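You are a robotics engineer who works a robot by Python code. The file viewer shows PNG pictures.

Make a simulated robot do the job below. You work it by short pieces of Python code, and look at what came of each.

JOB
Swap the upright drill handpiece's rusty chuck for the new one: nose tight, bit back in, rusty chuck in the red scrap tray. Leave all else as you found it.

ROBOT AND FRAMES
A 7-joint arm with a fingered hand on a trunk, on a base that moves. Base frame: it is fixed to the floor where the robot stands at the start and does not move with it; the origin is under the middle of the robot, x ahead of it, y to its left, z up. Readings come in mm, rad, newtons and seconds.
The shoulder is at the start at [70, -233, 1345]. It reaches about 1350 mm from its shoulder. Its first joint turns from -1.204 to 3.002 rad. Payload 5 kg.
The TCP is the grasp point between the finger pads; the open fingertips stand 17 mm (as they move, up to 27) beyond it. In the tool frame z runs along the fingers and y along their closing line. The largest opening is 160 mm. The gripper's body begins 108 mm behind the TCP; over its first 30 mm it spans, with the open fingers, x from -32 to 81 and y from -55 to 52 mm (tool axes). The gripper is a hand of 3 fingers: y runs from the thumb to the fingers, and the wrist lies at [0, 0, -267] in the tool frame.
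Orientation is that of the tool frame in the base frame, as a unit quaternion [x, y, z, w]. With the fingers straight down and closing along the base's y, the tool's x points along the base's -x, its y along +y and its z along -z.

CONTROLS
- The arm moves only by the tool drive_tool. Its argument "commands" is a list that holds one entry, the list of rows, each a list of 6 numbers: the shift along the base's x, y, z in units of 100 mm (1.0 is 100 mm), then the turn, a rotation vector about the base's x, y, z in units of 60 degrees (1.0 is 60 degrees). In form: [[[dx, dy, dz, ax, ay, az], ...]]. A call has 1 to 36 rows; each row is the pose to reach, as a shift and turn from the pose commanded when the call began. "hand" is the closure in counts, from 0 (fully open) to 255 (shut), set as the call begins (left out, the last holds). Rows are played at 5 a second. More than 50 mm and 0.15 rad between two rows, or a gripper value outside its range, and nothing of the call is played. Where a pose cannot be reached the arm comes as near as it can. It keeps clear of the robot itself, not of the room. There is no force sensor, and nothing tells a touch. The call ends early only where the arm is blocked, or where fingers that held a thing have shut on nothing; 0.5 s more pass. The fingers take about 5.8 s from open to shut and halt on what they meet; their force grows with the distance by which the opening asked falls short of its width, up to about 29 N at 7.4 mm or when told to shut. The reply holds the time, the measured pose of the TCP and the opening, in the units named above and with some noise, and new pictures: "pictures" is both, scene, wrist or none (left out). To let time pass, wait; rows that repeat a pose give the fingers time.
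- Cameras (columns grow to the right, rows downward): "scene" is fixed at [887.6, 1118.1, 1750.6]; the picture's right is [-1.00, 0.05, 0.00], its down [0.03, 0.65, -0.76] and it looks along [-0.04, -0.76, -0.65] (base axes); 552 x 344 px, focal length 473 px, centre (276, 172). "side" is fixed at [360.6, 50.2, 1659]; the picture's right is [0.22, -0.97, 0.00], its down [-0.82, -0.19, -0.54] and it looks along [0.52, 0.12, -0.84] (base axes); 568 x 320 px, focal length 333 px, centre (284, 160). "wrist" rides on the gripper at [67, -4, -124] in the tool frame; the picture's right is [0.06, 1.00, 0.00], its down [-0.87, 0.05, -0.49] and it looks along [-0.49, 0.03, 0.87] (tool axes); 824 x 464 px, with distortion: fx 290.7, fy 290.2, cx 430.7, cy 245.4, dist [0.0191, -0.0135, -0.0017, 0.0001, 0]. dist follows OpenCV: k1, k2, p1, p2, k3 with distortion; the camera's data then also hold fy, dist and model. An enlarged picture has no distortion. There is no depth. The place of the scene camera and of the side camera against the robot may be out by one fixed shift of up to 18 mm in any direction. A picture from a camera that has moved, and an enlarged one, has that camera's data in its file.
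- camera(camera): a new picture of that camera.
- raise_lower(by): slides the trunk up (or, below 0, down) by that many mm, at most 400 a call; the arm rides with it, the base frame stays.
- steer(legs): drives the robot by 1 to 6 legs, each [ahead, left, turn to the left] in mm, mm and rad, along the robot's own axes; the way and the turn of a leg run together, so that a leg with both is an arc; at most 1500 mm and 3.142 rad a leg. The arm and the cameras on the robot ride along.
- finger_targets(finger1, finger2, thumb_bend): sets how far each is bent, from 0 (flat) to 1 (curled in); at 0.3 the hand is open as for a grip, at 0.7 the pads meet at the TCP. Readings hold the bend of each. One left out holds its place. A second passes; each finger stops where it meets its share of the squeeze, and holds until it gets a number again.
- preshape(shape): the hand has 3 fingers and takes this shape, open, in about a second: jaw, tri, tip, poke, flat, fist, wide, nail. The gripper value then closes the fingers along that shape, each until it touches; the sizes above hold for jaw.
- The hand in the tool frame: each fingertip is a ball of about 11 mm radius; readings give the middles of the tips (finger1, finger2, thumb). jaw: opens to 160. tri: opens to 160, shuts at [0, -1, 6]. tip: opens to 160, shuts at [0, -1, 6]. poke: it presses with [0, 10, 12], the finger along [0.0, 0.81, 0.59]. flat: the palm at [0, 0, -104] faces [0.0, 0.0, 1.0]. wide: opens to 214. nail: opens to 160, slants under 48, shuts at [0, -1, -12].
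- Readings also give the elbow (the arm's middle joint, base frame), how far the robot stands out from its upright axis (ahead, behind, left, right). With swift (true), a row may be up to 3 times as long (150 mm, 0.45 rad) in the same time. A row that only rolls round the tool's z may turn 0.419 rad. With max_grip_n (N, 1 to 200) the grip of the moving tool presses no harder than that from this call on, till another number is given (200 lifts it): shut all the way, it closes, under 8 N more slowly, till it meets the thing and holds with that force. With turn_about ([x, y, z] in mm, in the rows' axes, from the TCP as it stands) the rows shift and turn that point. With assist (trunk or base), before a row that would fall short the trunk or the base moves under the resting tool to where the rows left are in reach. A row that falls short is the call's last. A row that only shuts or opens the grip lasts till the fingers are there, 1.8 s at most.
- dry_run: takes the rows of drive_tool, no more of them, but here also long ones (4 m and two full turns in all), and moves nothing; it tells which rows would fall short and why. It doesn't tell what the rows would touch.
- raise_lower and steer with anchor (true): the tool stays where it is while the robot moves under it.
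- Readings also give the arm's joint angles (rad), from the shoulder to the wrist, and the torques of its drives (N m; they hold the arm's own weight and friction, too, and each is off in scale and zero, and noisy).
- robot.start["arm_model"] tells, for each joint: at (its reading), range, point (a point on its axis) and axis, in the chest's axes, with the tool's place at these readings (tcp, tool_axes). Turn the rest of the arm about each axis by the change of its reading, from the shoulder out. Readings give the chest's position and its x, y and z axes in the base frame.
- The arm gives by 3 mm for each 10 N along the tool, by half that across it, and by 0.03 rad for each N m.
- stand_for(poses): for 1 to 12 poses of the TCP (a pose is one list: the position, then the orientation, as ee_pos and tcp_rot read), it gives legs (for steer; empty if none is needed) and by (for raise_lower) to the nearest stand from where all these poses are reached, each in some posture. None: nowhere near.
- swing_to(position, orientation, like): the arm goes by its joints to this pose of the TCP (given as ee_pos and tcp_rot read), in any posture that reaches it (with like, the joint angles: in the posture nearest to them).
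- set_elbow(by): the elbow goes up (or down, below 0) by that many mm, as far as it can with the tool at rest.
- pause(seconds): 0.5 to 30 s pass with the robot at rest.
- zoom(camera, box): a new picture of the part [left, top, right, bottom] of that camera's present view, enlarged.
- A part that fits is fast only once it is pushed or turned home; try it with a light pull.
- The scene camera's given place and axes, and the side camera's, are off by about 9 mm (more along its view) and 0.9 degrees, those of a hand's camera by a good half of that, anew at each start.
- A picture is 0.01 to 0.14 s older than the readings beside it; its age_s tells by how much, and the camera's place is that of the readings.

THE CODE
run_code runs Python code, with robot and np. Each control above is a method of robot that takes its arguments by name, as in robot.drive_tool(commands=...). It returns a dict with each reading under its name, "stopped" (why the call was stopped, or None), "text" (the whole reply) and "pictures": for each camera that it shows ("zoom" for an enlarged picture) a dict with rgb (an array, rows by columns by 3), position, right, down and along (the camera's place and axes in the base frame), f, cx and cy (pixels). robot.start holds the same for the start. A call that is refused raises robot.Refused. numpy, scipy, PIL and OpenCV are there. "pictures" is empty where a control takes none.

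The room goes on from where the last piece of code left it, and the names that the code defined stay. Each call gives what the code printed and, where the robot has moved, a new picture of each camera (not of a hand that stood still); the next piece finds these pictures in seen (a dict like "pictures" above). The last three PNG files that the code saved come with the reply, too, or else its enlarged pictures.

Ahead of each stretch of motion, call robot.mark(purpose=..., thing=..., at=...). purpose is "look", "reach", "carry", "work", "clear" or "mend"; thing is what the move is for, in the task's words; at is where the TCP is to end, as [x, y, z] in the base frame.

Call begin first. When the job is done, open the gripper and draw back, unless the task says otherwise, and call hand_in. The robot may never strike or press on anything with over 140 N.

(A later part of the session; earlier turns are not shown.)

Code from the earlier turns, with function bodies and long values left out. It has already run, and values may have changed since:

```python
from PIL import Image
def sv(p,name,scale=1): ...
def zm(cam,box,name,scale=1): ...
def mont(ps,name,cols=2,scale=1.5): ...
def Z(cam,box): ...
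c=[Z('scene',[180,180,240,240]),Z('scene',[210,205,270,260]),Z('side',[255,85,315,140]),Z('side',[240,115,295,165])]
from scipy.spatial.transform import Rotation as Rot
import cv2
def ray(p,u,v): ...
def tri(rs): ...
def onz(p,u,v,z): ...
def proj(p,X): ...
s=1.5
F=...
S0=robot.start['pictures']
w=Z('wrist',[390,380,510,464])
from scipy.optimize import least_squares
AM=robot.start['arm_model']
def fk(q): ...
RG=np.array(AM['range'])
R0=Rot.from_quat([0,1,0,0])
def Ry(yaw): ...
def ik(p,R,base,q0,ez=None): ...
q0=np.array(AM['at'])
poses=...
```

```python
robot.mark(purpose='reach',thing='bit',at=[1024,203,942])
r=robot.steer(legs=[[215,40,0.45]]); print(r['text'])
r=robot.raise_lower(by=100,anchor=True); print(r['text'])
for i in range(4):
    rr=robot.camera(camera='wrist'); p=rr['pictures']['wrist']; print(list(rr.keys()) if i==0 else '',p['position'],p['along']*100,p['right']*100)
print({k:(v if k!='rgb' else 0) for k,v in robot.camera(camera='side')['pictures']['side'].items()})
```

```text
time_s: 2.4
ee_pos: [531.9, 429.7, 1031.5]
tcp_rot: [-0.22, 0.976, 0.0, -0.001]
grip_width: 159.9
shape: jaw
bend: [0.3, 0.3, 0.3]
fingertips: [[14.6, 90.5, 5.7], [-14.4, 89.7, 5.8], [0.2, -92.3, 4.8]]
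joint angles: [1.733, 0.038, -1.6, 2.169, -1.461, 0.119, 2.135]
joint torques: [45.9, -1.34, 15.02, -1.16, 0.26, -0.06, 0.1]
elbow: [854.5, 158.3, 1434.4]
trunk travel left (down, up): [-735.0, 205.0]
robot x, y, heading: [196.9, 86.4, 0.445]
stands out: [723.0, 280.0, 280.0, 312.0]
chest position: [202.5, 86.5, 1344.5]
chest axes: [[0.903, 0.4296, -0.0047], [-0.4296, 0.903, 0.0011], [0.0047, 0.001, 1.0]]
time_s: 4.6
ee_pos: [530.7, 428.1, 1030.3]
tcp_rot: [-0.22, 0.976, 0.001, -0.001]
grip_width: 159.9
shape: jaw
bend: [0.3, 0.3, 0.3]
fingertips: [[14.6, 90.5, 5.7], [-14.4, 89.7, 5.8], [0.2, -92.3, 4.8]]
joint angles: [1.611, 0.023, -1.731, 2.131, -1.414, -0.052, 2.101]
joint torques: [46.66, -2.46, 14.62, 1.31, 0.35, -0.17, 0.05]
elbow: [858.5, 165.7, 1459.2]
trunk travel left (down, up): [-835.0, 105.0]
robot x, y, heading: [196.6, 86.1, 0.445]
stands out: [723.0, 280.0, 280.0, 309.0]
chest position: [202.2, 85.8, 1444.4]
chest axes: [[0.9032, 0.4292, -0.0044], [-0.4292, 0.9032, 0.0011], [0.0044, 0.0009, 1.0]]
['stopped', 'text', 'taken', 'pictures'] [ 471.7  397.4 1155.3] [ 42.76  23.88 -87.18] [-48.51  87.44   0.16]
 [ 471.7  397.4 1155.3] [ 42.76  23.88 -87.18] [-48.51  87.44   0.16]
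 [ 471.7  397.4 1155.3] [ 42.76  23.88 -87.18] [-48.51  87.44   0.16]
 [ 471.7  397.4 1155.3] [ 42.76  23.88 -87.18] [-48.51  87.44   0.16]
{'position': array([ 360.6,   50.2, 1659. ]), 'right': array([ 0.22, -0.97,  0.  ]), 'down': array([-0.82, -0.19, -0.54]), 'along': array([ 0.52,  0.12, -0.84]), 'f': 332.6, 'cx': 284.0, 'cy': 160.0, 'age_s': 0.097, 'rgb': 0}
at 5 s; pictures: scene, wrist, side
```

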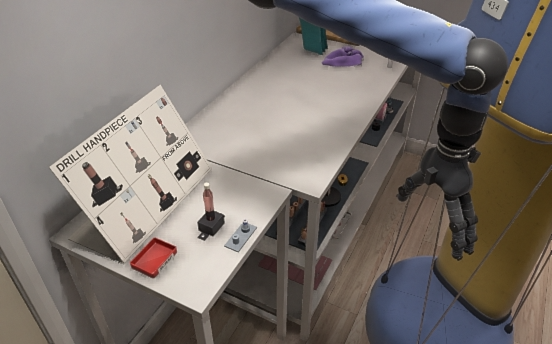

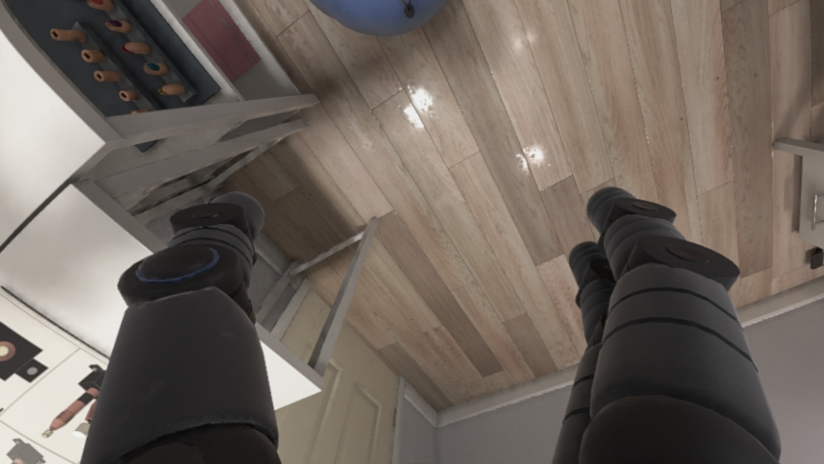

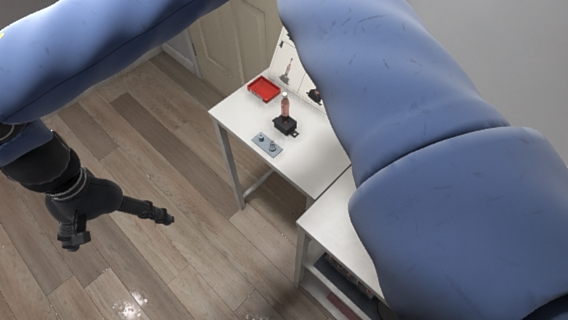

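```python
ST={'P':np.array([531.0,429.2,1030.9]),'R':Ry(25.5)}
LOG=[]
def yaw_of(R):
    y=R.as_matrix()[:,1]; return np.degrees(np.arctan2(-y[0],y[1]))
def rows_for(poses):
    out=[]
    for P,R in poses:
        out.append([float(x) for x in np.r_[(np.array(P)-ST['P'])/100,(R*ST['R'].inv()).as_rotvec()/np.radians(60)]])
    return out
def play(poses,rows=None,**kw):
    rows=rows or rows_for(poses)
    r=robot.drive_tool(commands=[rows],**kw)
    ST['P']=np.array(poses[-1][0],float);ST['R']=poses[-1][1]
    ST['r']=r;Rm=Rot.from_quat(r['tcp_rot'])
    LOG.append((ST['P'].copy(),ST['R'],r))
    print('t',r['time_s'],'stop',r['stopped'],'cmd',ST['P'],'err',np.array(r['ee_pos'])-ST['P'],'rot err',np.degrees((Rm*ST['R'].inv()).as_rotvec()),'w',r['grip_width'])
    print('   q',r['joint angles'],'tq',r['joint torques'],'tips',r['fingertips'],'chest',r['chest position'])
    return r
def path(wps,v=35,w=0.13,nmin=2,ease=True):
    # wps: list of (P,R); polyline with eased timing; v mm per row, w rad per row at most
    pts=[(ST['P'],ST['R'])]+[(np.array(P,float),R) for P,R in wps]
    L=[max(np.linalg.norm(pts[i+1][0]-pts[i][0])/v,(pts[i+1][1]*pts[i][1].inv()).magnitude()/w,1e-6) for i in range(len(pts)-1)]
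    cum=np.r_[0,np.cumsum(L)];tot=cum[-1]
    n=max(nmin,int(np.ceil(tot+(1.5 if ease else 0))))
    wt=np.ones(n)
    if ease and n>=4: wt[0]=wt[-1]=0.4;wt[1]=wt[-2]=0.85
    ss=np.cumsum(wt)/wt.sum()*tot;out=[]
    for s_ in ss:
        i=min(np.searchsorted(cum,s_-1e-9)-1,len(L)-1);i=max(i,0);t=min(1,(s_-cum[i])/L[i])
        out.append((pts[i][0]+(pts[i+1][0]-pts[i][0])*t,Rot.from_rotvec((pts[i+1][1]*pts[i][1].inv()).as_rotvec()*t)*pts[i][1]))
    return out
def hand(op): return int(round(255*(1-op/160)))
WV={}
def wrist(name):
    p=robot.camera(camera='wrist')['pictures']['wrist'];WV[name]={'full':p,'P':ST['P'].copy(),'R':ST['R'],'r':ST['r'],'z':{}};return p
def wz(name,key,X,h=78):
    p=WV[name]['full'];u,v=proj(p,X);hw=h*824/464/2
    u=np.clip(u,hw,824-hw);v=np.clip(v,h/2,464-h/2)
    z=Z('wrist',[float(u-hw),float(v-h/2),float(u+hw),float(v+h/2)]);WV[name]['z'][key]=z;return z
ps=path([((850,283,1025),Ry(35))],v=30)
print(len(ps)); print(robot.dry_run(commands=[rows_for(ps+[((1024,203,990),Ry(100))])])['text'][:400])
r=play(ps,hand=hand(70))
p=wrist('A')
mont([wz('A','bit',(1024,203,920)),wz('A','plate',(944,243,805)),wz('A','block',(1024,203,810))],'m1.png',scale=1)
```

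```text
14
every row is in reach
fingertips at the last pose, as now bent (base frame): [[937.0, 173.0, 984.0], [932.0, 203.0, 984.0], [1114.0, 219.0, 985.0]]
t 8.6 stop None cmd [ 850.  283. 1025.] err [0.2 1.9 0.4] rot err [ 0.   0.  -0.2] w 69.9
   q [1.827, 0.503, -2.054, 1.988, -1.157, 0.061, 1.279] tq [51.57, -4.7, 14.68, -1.35, 0.02, -0.1, 0.15] tips [[15.5, 44.9, 6.0], [-15.0, 44.8, 6.4], [-0.1, -46.8, 4.9]] chest [205.0, 84.0, 1445.3]
at 9 s; pictures: scene, wrist, side, m1.png
```

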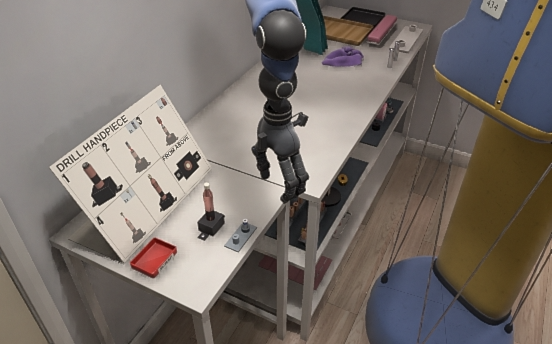

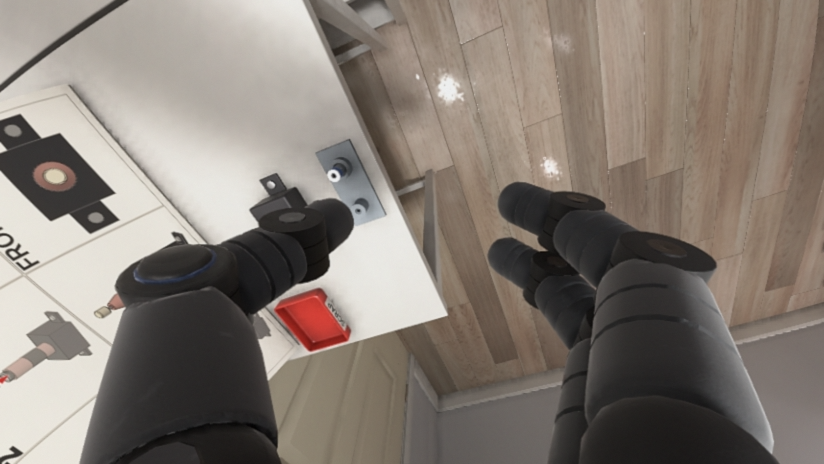

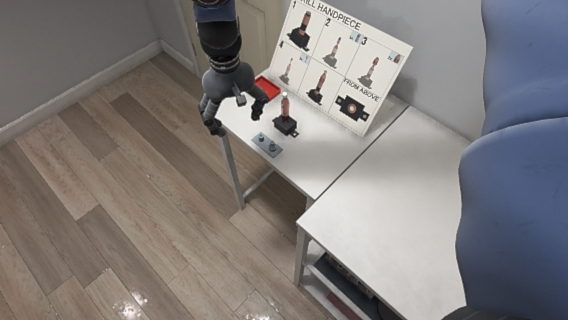

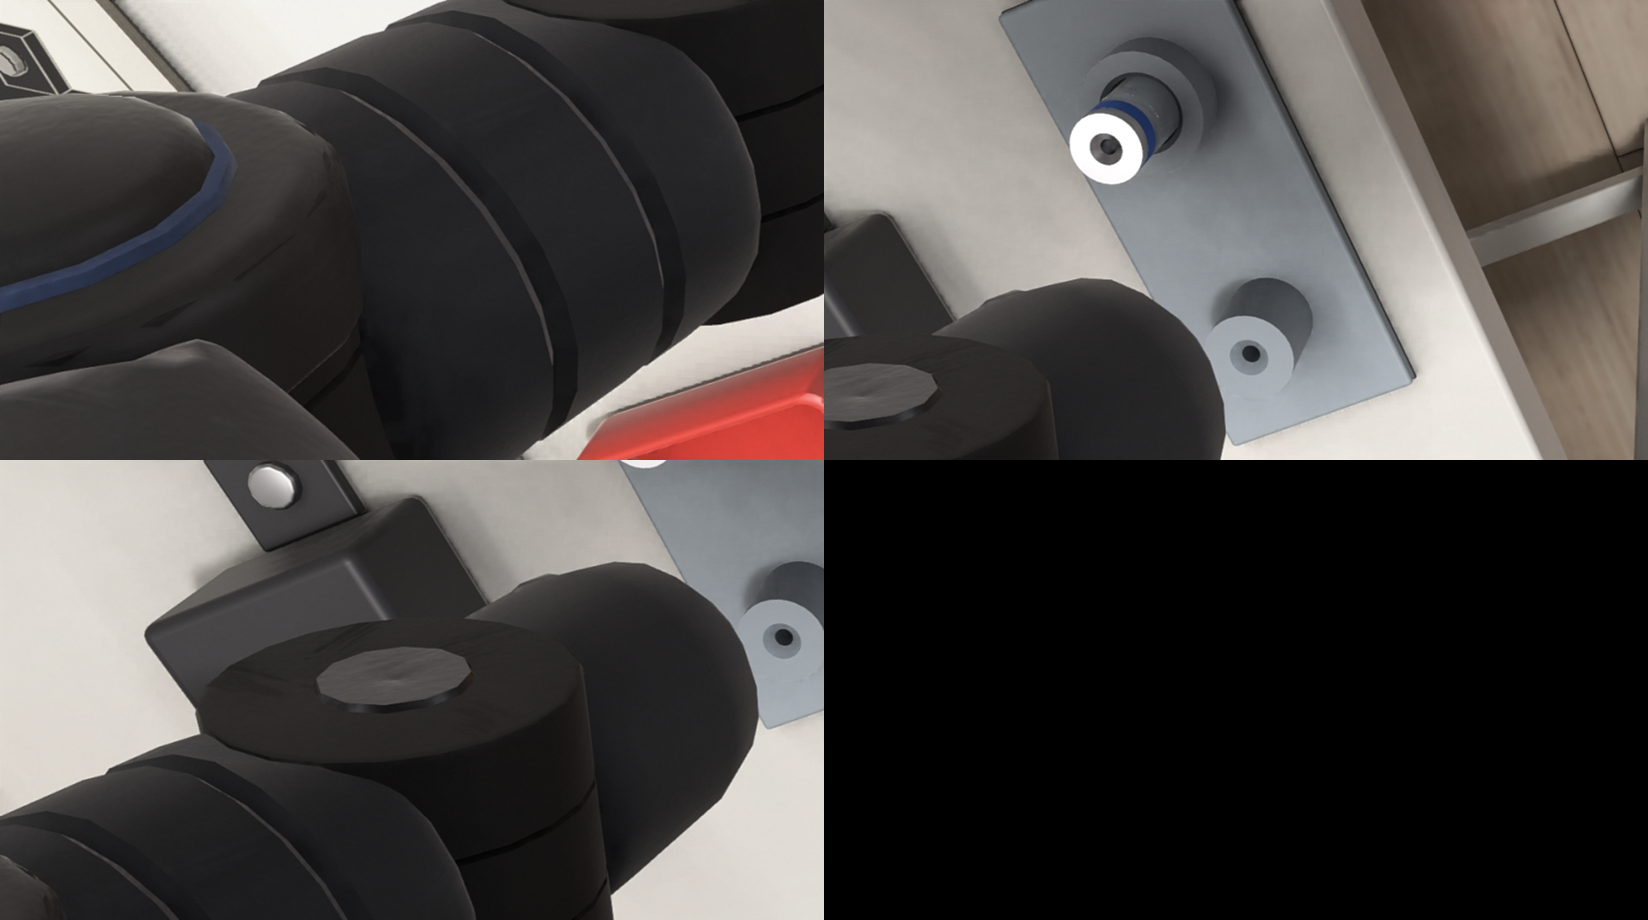

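```python
WV['A']['z']['plate2']=Z('wrist',[270,130,430,230])
WV['A']['z']['board']=Z('wrist',[0,110,200,240])
WV['A']['z']['tray']=Z('wrist',[245,280,385,360])
r=play(path([((955,235,1008),Ry(72))],v=30),hand=hand(50))
p=wrist('B')
mont([wz('B','bit',(1024,203,920)),wz('B','plate',(944,243,800),h=110),wz('B','block',(1024,203,800),h=120),wz('B','plate1',(944,243,815))],'m1.png',scale=1)
```

```text
t 10.5 stop None cmd [ 955.  235. 1008.] err [-1.6 -0.7  0.8] rot err [-0.07  0.09  0.02] w 50.1
   q [1.876, 0.565, -2.194, 1.838, -1.07, 0.129, 0.412] tq [53.4, -5.41, 14.04, -2.41, 0.07, 0.45, 0.0] tips [[14.9, 36.1, 5.9], [-14.8, 35.7, 5.6], [-0.6, -36.9, 5.5]] chest [205.5, 83.5, 1444.8]
at 10 s; pictures: scene, wrist, side, m1.png
```

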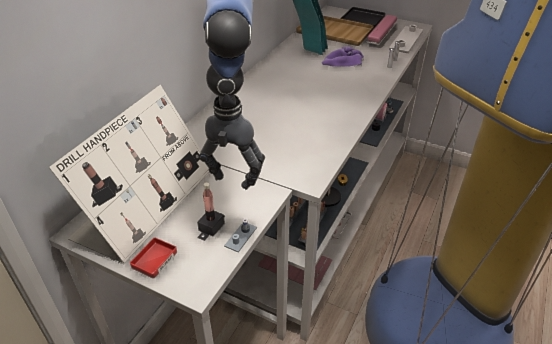

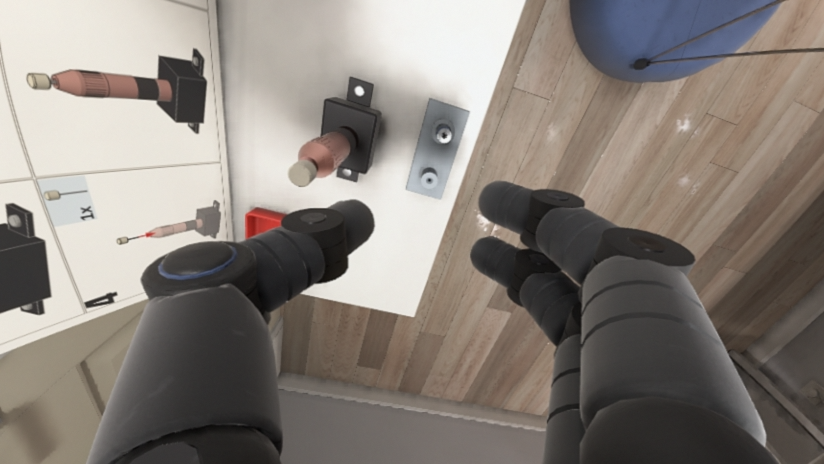

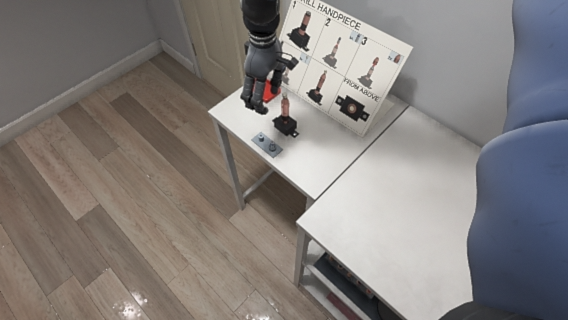

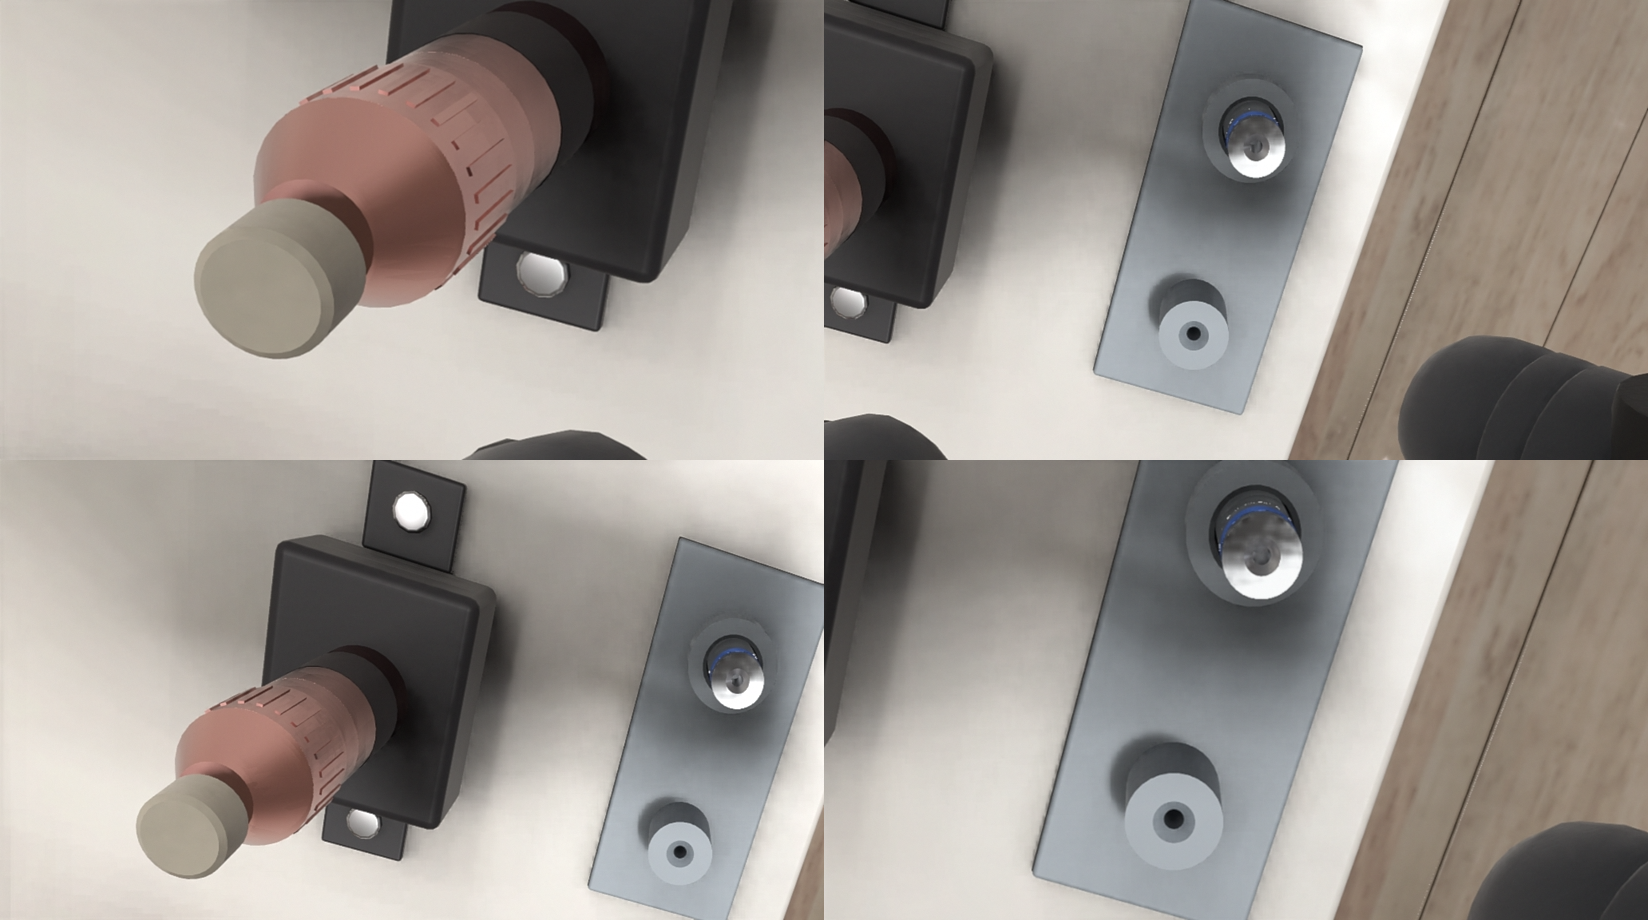

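```python
A_=WV['A']['z'];B_=WV['B']['z']
B_['board1']=Z('wrist',[10,165,150,250]);B_['board2']=Z('wrist',[15,30,225,150])
B_['thumb']=Z('wrist',[290,185,430,263]);B_['fing']=Z('wrist',[430,172,610,285])
WV['B']['scene']=Z('scene',[185,145,275,205]);WV['B']['side']=Z('side',[230,72,300,126])
print('chuck',*tri([ray(A_['plate'],1106-824,148),ray(B_['plate1'],1263-824,557-460)]))
print('holder',*tri([ray(A_['plate'],1248.5-824,357),ray(B_['plate1'],1174-824,821-460)]))
print('bolt',*tri([ray(A_['block'],271,486-460),ray(B_['block'],410,511-460)]))
for z in (935,943,950): print(onz(B_['bit'],262,292,z))
for n in 'AB':
    p=WV[n]['full'];R=WV[n]['R'].as_matrix();rr=WV[n]['r'];Rm=Rot.from_quat(rr['tcp_rot']).as_matrix()
    print(R.T@(p['position']-WV[n]['P']),Rm.T@(p['position']-rr['ee_pos']),(R.T@np.c_[p['right'],p['down'],p['along']]).T.ravel()*100)
print({k:(v if k!='rgb' else v.shape) for k,v in B_['bit'].items()})
mont([B_['board1'],B_['board2'],WV['B']['scene'],WV['B']['side']],'m1.png',scale=1)
```

```text
chuck [933.37 217.43 834.99] [1.54, 1.54]
holder [959.81 260.63 821.27] [1.52, 1.52]
bolt [1007.28  159.59  798.88] [1.85, 1.85]
[1037.9   203.13  935.  ]
[1033.82  201.83  943.  ]
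[1030.25  200.7   950.  ]
[  66.79   -1.94 -123.8 ] [  68.03   -3.62 -123.4 ] [  5.76  99.83   0.01 -86.93   5.03 -49.16 -49.09   2.83  87.08]
[  66.87   -1.96 -126.5 ] [  65.91   -3.09 -125.6 ] [  6.08  99.82  -0.17 -87.02   5.22 -49.   -48.9    3.14  87.17]
{'position': array([ 936.2,  170.8, 1134.5]), 'right': array([-0.97,  0.25,  0.  ]), 'down': array([0.22, 0.84, 0.49]), 'along': array([ 0.12,  0.47, -0.87]), 'f': 1714.7, 'cx': 1033.5, 'cy': 701.9, 'age_s': 0.101, 'rgb': (460, 824, 3)}
at 10 s; pictures: m1.png
```

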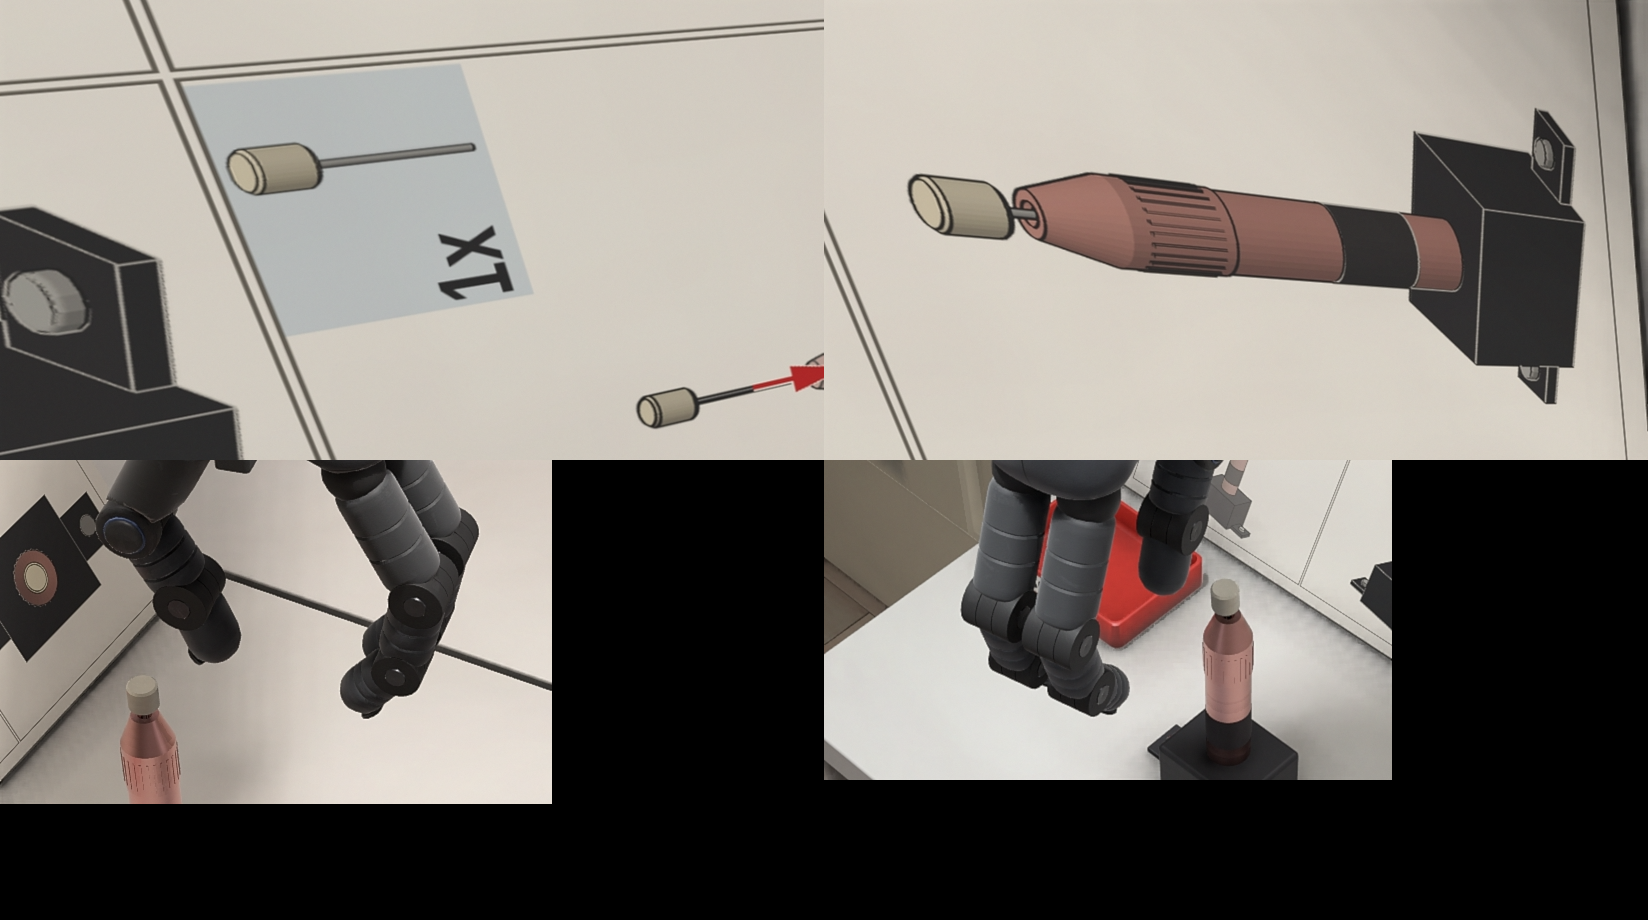

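```python
r=play(path([((1027,200,995),Ry(100))],v=30),hand=hand(32))
p=wrist('C');C_=WV['C']['z']
mont([wz('C','bit',(1027,200,945)),wz('C','plate',(947,239,812),h=120),wz('C','block',(1027,200,810),h=130),wz('C','plate1',(947,239,825),h=90)],'m1.png',scale=1)
C_['thumb']=Z('wrist',[290,185,430,263]);C_['fing']=Z('wrist',[410,172,590,285])
C_['board1']=Z('wrist',[100,40,330,170]);C_['board2']=Z('wrist',[0,0,330,180])
WV['C']['scene']=Z('scene',[160,155,252,212]);WV['C']['side']=Z('side',[238,65,332,118])
mont([C_['thumb'],C_['fing'],WV['C']['scene'],WV['C']['side']],'m2.png',scale=1)
```

```text
t 12.2 stop None cmd [1027.  200.  995.] err [0.  0.4 0.7] rot err [-0.   -0.    0.14] w 31.4
   q [1.861, 0.6, -2.227, 1.7, -1.058, 0.169, -0.239] tq [55.2, -6.54, 14.53, -3.23, 0.01, -0.25, 0.14] tips [[16.0, 26.5, 6.7], [-14.7, 26.9, 6.8], [0.2, -27.6, 4.4]] chest [204.3, 81.3, 1445.1]
at 12 s; pictures: scene, wrist, side, m1.png, m2.png
```

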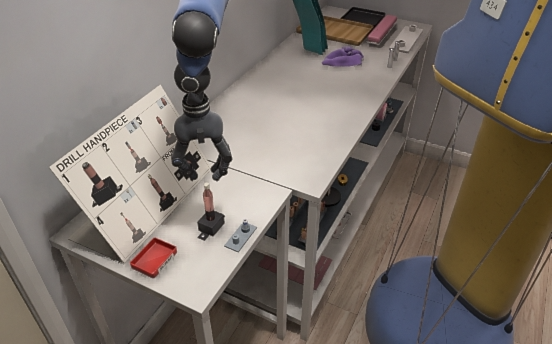

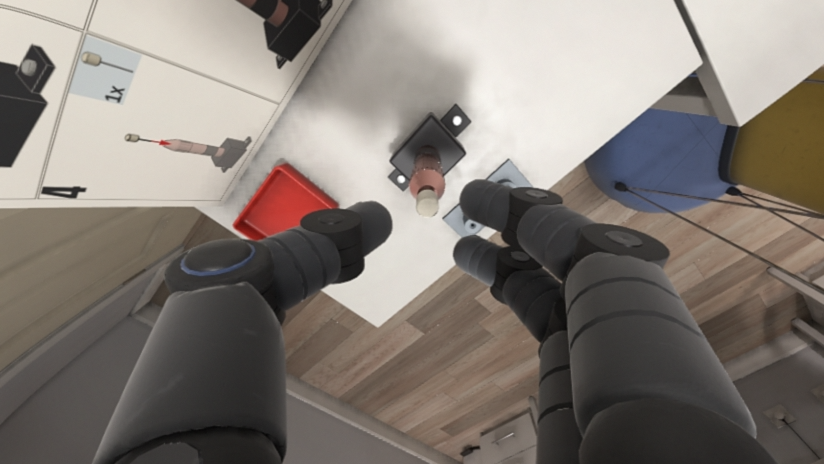

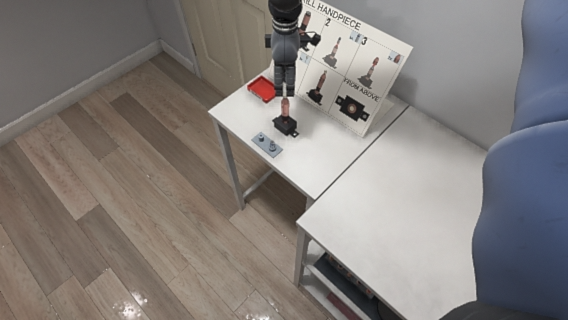

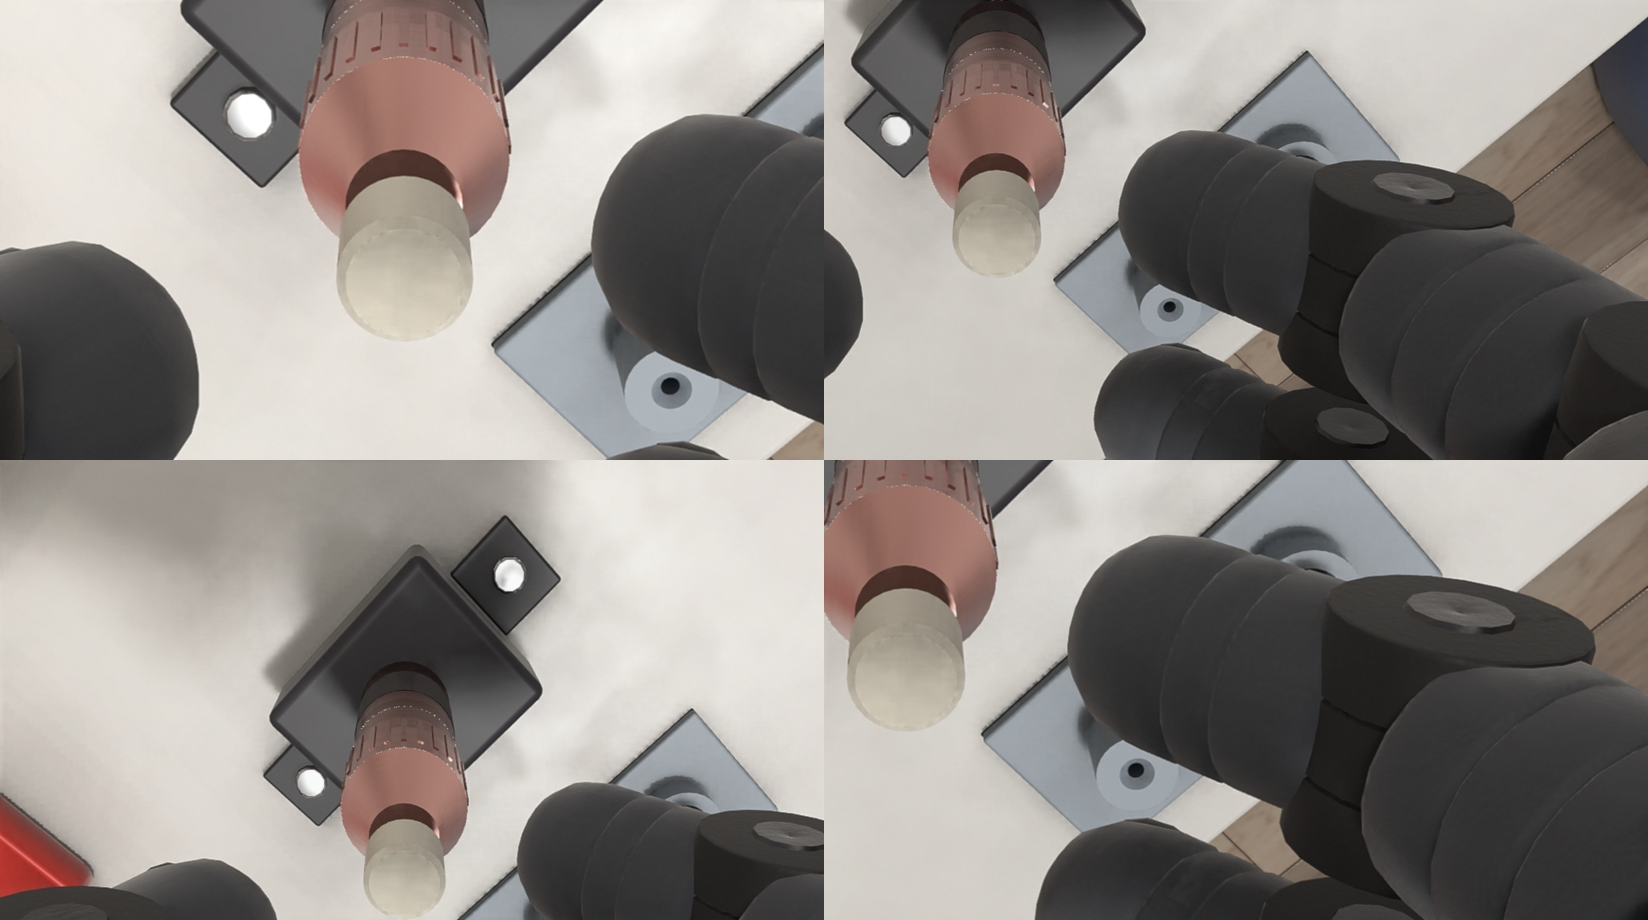

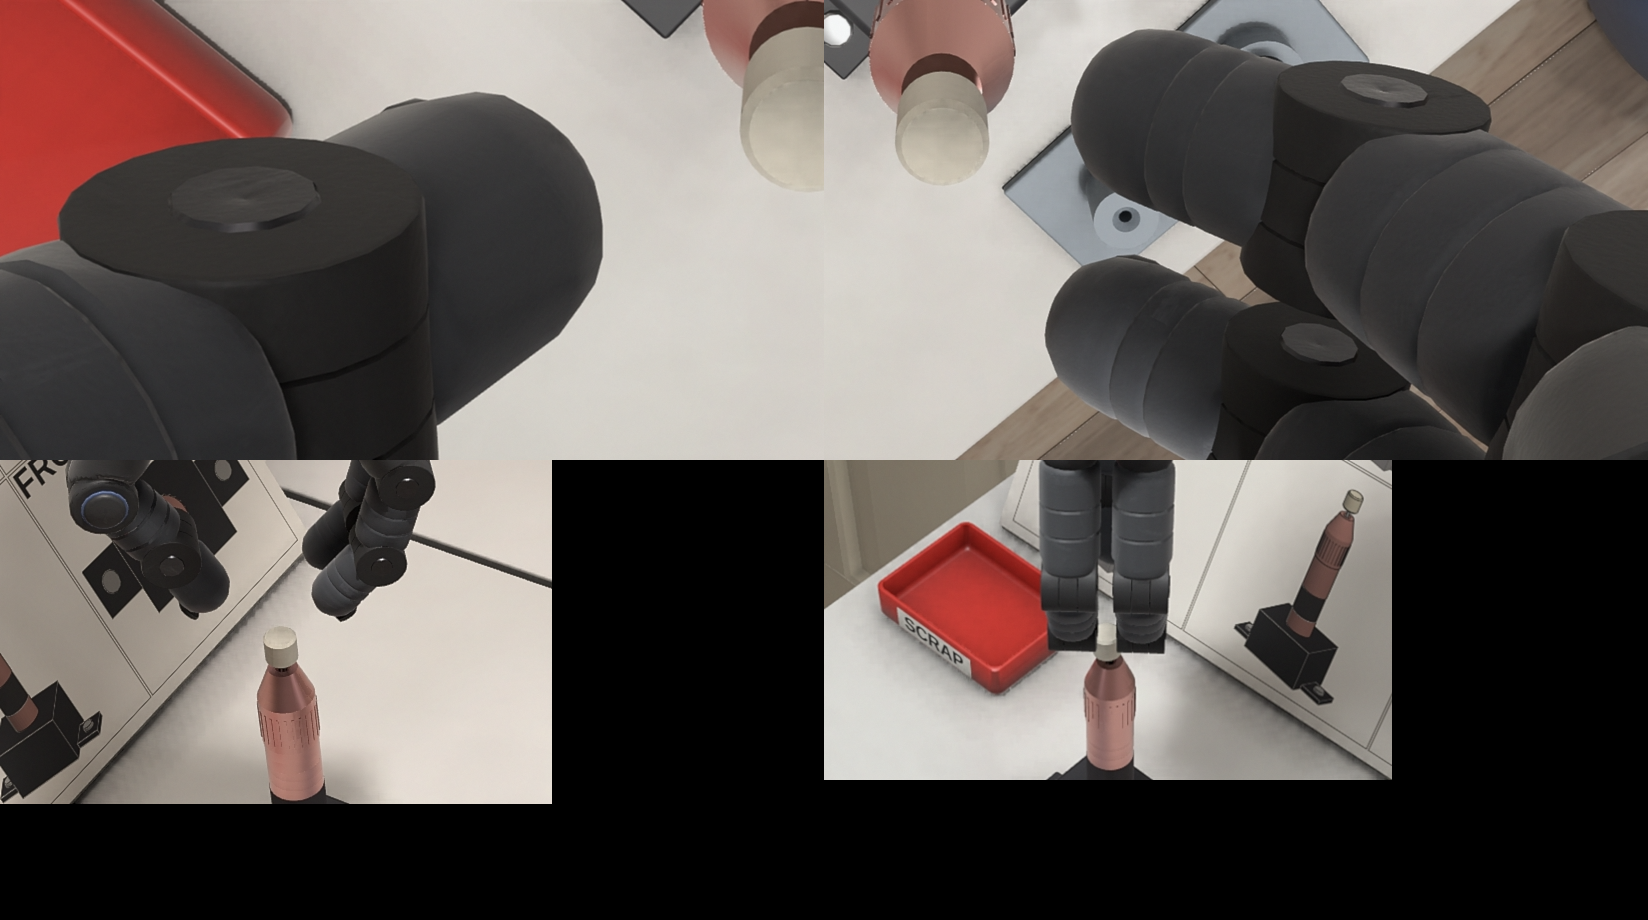

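```python
OBS=[]  # (view, pic, point, u, v, sigma)
def ob(view,pic,name,u,v,sg=1.5): OBS.append((view,pic,name,u,v,sg))
for n,u,v in [('chuck',282,148),('holder',424.5,357),('c1',412,444),('c2',588,381),('c4',177,18)]: ob('A',A_['plate'],n,u,v)
ob('A',A_['block'],'bolt1',271,26)
ob('B',B_['plate1'],'chuck',439,97);ob('B',B_['plate1'],'holder',350,361);ob('B',B_['block'],'bolt1',410,51);ob('B',B_['block'],'c4',680,78)
ob('B',B_['bit'],'bolt2',541,272);ob('B',B_['bit'],'bit',261,293)
for n,u,v in [('c1',271,373),('c2',419,414),('c3',537,47)]: ob('B',B_['plate'],n,u,v)
for n,u,v in [('holder',671.5,390),('bolt2',248,117),('bit',405,283),('c1',495,348)]: ob('C',C_['bit'],n,u,v)
ob('C',C_['block'],'bolt1',509,115);ob('C',C_['plate'],'c4',483,53)
for n,u,v in [('chuck',462,146),('holder',373,295),('bolt2',65,287),('c1',266,384),('c2',398,438),('c3',574,207)]: ob('scene',c[1],n,u/1.5,v/1.5,0.7)
ob('scene',c[0],'bit',385/1.5,38/1.5,0.7);ob('side',c[2],'bit',423/1.5,75/1.5,0.7)
for n,u,v in [('chuck',471,260),('holder',364,198),('bolt1',690,176),('c1',364,161),('c2',270,237),('c3',483,411)]: ob('side',c[3],n,u/1.5,v/1.5,0.7)
# fingertip silhouettes: (cam view, pose view, pic, finger, opening, pts)
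SIL=[('C','C',C_['thumb'],2,32,[(476,93),(505,95),(548,122),(585,165),(598,197),(602,250),(595,285),(560,335)]),
('C','C',C_['fing'],0,32,[(x-824,y) for x,y in [(1143,29),(1115,36),(1087,63),(1073,100),(1072,125),(1085,160),(1110,180)]]),
('C','C',C_['fing'],1,32,[(x-824,y) for x,y in [(1120,256),(1085,262),(1058,292),(1046,330),(1055,372),(1080,397)]]),
('A','A',A_['plate'],2,70,[(x-824,y) for x,y in [(1085,279),(1120,281),(1172,313),(1208,355),(1223,395),(1225,430)]]),
('scene','C',WV['C']['scene'],2,32,[(229,125),(222,143),(205,153),(224,108)]),
('scene','C',WV['C']['scene'],1,32,[(312,134),(320,150),(335,156),(316,119)]),
('scene','B',WV['B']['scene'],2,50,[(241,175),(233,195),(215,203),(237,160)]),
('scene','B',WV['B']['scene'],1,50,[(340,230),(347,246),(362,253),(345,213)]),
('side','B',WV['B']['side'],2,50,[(315,112),(322,129),(338,135),(355,128),(362,112)])]
def tipc(i,op): return np.array([[15,11+op/2,6],[-15,11+op/2,6],[0,-12-op/2,5]][i],float)
HE_t0=np.array([67,-3.6,-124.4]);HE_R0=Rot.from_matrix(np.array([[.06,.998,0],[-.8698,.052,-.4905],[-.4895,.0295,.8715]]).T)
def camR(p): return Rot.from_matrix(np.c_[p['right'],p['down'],p['along']])
PT={'chuck':[933,217,833],'holder':[960,260,820],'bolt1':[1007,160,797],'bolt2':[1050,240,797],'bit':[1027,200,953],'c1':[991,271,794],'c2':[953,294,794],'c3':[902,207,794],'c4':[940,184,794]}
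def BA(views,verbose=True):
    names=list(PT)
    x0=np.r_[np.zeros(18+2),np.zeros(6*len(views)),np.array([PT[n] for n in names],float).ravel()]
    def unpack(x):
        het=HE_t0+x[:3];heR=HE_R0*Rot.from_rotvec(np.radians(x[3:6]))
        cams={};tools={}
        for j,k in enumerate(('scene','side')):
            cams[k]=(S0[k]['position']+x[6+6*j:9+6*j],camR(S0[k])*Rot.from_rotvec(np.radians(x[9+6*j:12+6*j])))
        for j,k in enumerate(views):
            d=x[20+6*j:26+6*j];P=WV[k]['P']+d[:3];R=Rot.from_rotvec(np.radians(d[3:]))*WV[k]['R']
            tools[k]=(P,R);cams[k]=(P+R.apply(het),R*heR)
        pts=dict(zip(names,x[20+6*len(views):].reshape(-1,3)))
        return het,heR,cams,tools,pts
    def f(x,parts=False):
        het,heR,cams,tools,pts=unpack(x);r1=[];r2=[]
        for vw,pic,n,u,v,sg in OBS:
            if vw not in cams: continue
            o,R=cams[vw];D=R.inv().apply(pts[n]-o)
            r1+=[(pic['cx']+pic['f']*D[0]/D[2]-u)/sg,(pic['cy']+pic['f']*D[1]/D[2]-v)/sg]
        for vw,tv,pic,i,op,ps in SIL:
            o,R=cams[vw];Cc=tools[tv][0]+tools[tv][1].apply(tipc(i,op));rad=(11+x[18]) if i<2 else (12+x[19])
            ps=np.array(ps,float);d=R.apply(np.c_[(ps[:,0]-pic['cx'])/pic['f'],(ps[:,1]-pic['cy'])/pic['f'],np.ones(len(ps))]);d/=np.linalg.norm(d,axis=1)[:,None]
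            r2+=list((np.linalg.norm(np.cross(Cc-o,d),axis=1)-rad)/0.6)
        pr=np.r_[x[:3]/4,x[3:6]/0.4,x[6:9]/12,x[9:12]/0.7,x[12:15]/12,x[15:18]/0.7,x[18:20]/0.4,(x[20:20+6*len(views)].reshape(-1,6)/np.array([.6,.6,.6,.12,.12,.2])).ravel()]
        return (r1,r2,pr) if parts else np.r_[r1,r2,pr]
    res=least_squares(f,x0);x=res.x;het,heR,cams,tools,pts=unpack(x)
    sd=np.sqrt(np.diag(np.linalg.pinv(res.jac.T@res.jac)))
    if verbose:
        r1,r2,pr=f(x,True);print('rms',np.std(r1),np.std(r2),'max',np.abs(r1).max(),np.abs(r2).max())
        print('he',x[:6],sd[:6]);print('scene',x[6:12],'side',x[12:18],'rad',x[18:20])
        for j,k in enumerate(views): print(k,x[20+6*j:26+6*j])
        for j,n in enumerate(names): print(n,pts[n],sd[20+6*len(views)+3*j:][:3])
    return dict(het=het,heR=heR,cams=cams,tools=tools,pts=pts)
CAL=BA(['A','B','C'])
```

```text
rms 0.35861855589909936 0.5720708483411742 max 1.2334866369041038 1.7937893656046338
he [-3.42  1.85 -2.29 -0.05  0.34  0.03] [0.63 0.5  0.8  0.22 0.16 0.19]
scene [10.51 -4.21  2.68  0.45  0.18  0.37] side [ 8.67 -1.86  2.68 -0.08 -0.42  0.26] rad [-0.17 -0.33]
A [ 0.16  0.4  -0.1   0.02 -0.03  0.13]
B [-0.62 -0.45 -0.22 -0.06  0.06 -0.08]
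C [ 0.41  0.06  0.31  0.04 -0.04  0.07]
chuck [933.1  221.12 839.95] [0.71 0.7  1.13]
holder [959.11 264.06 825.93] [0.69 0.69 1.22]
bolt1 [1005.04  164.77  806.53] [0.83 0.9  1.47]
bolt2 [1048.54  237.27  805.87] [0.79 0.78 1.42]
bit [1025.61  202.58  957.97] [0.53 0.49 0.62]
c1 [990.55 274.15 802.19] [0.74 0.75 1.4 ]
c2 [953.08 296.52 802.63] [0.77 0.75 1.38]
c3 [902.06 210.9  802.  ] [0.86 0.86 1.42]
c4 [939.46 188.68 801.85] [0.82 0.88 1.47]
at 12 s; pictures: none, as the robot has not moved
```

```python
def cal(p,view=None,P=None,R=None):
    q=dict(p)
    if view in CAL['cams']: o,Rc=CAL['cams'][view]
    else:
        if view is not None: P=WV[view]['P'];R=WV[view]['R']
        if P is None: P=ST['P'];R=ST['R']
        o=np.array(P)+R.apply(CAL['het']);Rc=R*CAL['heR']
    M=Rc.as_matrix();q.update(position=o,right=M[:,0],down=M[:,1],along=M[:,2]);return q
def oncyl(p,u,v,xy,rad):
    o,d=ray(p,u,v);e=o[:2]-xy[:2];a_=d[:2]@d[:2];b2=e@d[:2];c_=e@e-rad**2
    t=(-b2-np.sqrt(max(0,b2*b2-a_*c_)))/a_;return (o+t*d)[2]
def axd(p,u,v,xy):
    o,d=ray(p,u,v);n=np.array([-d[1],d[0]])/np.linalg.norm(d[:2]);return float((o[:2]-xy[:2])@n)
AX=CAL['pts']['bit'].copy();HO=CAL['pts']['holder'].copy();CH=CAL['pts']['chuck'].copy()
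pc=cal(C_['bit'],'C');print('head r',axd(pc,336,275,AX),axd(pc,473,275,AX),'nose r',axd(pc,300,160,AX),axd(pc,510,160,AX),'nosetop',axd(pc,347,200,AX),axd(pc,461,200,AX))
ps_=cal(c[0],'scene')
print('body r',axd(ps_,368/1.5,220/1.5,AX),axd(ps_,447/1.5,220/1.5,AX),axd(ps_,381/1.5,322/1.5,AX),axd(ps_,457/1.5,322/1.5,AX))
for n,u,v,rad in [('head bottom',389,82,7),('nose top',390,95,6.5),('shoulder',398,147,13),('knurl bottom',401,196,13),('band top',411,272,12),('band bot',416,322,12),('block',419,352,12)]:
    print(n,oncyl(ps_,u/1.5,v/1.5,AX,rad))
pb=cal(B_['plate1'],'B')
print('chuck d',np.linalg.norm(onz(pb,398,97,CH[2])-onz(pb,479,97,CH[2])),'cham',np.linalg.norm(onz(pb,421,97,CH[2])-onz(pb,457,97,CH[2])),'cup hole',np.linalg.norm(onz(pb,390,70,815)-onz(pb,475,70,815)))
print('holder d',np.linalg.norm(onz(pb,301,361,HO[2])-onz(pb,399,361,HO[2])),'cham',np.linalg.norm(onz(pb,329,361,HO[2])-onz(pb,370,361,HO[2])),'hole',np.linalg.norm(onz(pb,340,359,HO[2]-3)-onz(pb,359.5,359,HO[2]-3)))
from PIL import ImageDraw
def overlay(p,circles=(),pts=(),lines=(),scale=2,crop=None,gamma=1.0):
    a_=np.asarray(p['rgb']).astype(float)
    im=Image.fromarray((255*(a_/255)**gamma).astype(np.uint8));im=im.resize((int(im.width*scale),int(im.height*scale)),Image.LANCZOS);d=ImageDraw.Draw(im)
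    t=np.linspace(0,2*np.pi,48,endpoint=False)
    for C0,rad in circles:
        uv=proj(p,np.array(C0)+rad*np.c_[np.cos(t),np.sin(t),0*t])*scale
        for u,v in uv: d.ellipse([u-.8,v-.8,u+.8,v+.8],fill=(0,255,0))
    for X in pts:
        u,v=proj(p,X)*scale;d.line([u-5,v,u+5,v],fill=(255,0,255));d.line([u,v-5,u,v+5],fill=(255,0,255))
    for X,Y in lines: d.line([*(proj(p,X)*scale),*(proj(p,Y)*scale)],fill=(0,255,255))
    if crop: im=im.crop([int(k*scale) for k in crop])
    return {'rgb':np.array(im)}
def at(xy,z): return np.array([xy[0],xy[1],z],float)
cs=[(at(AX,957),7),(at(AX,944),7),(at(AX,938),6.5),(at(AX,918),13),(at(AX,897),13),(at(AX,871),12)]
mont([overlay(ps_,cs,crop=(160,0,380,240),scale=3),overlay(cal(B_['bit'],'B'),cs,crop=(150,0,650,400),scale=1.8),overlay(cal(c[2],'side'),cs,crop=(180,20,400,260),scale=3),overlay(pc,cs,crop=(200,0,650,400),scale=1.8)],'m1.png',scale=1)
```

```text
head r -7.050415437155103 7.037538797729996 nose r -12.723601329181175 12.529482182567047 nosetop -6.70705375262462 6.349967308682498
body r 12.259702007964863 -11.587528489044457 12.598148526423811 -10.861719423206463
head bottom 946.5349278179343
nose top 940.9075370800082
shoulder 925.7030847184561
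knurl bottom 905.6512726089753
band top 872.5183112470322
band bot 850.7750388925871
block 837.4855870550994
chuck d 13.136291292211506 cham 5.838372119861865 cup hole 14.843759926353446
holder d 17.914463311421088 cham 7.494797909878023 hole 3.5971677515090255
at 12 s; pictures: m1.png
```

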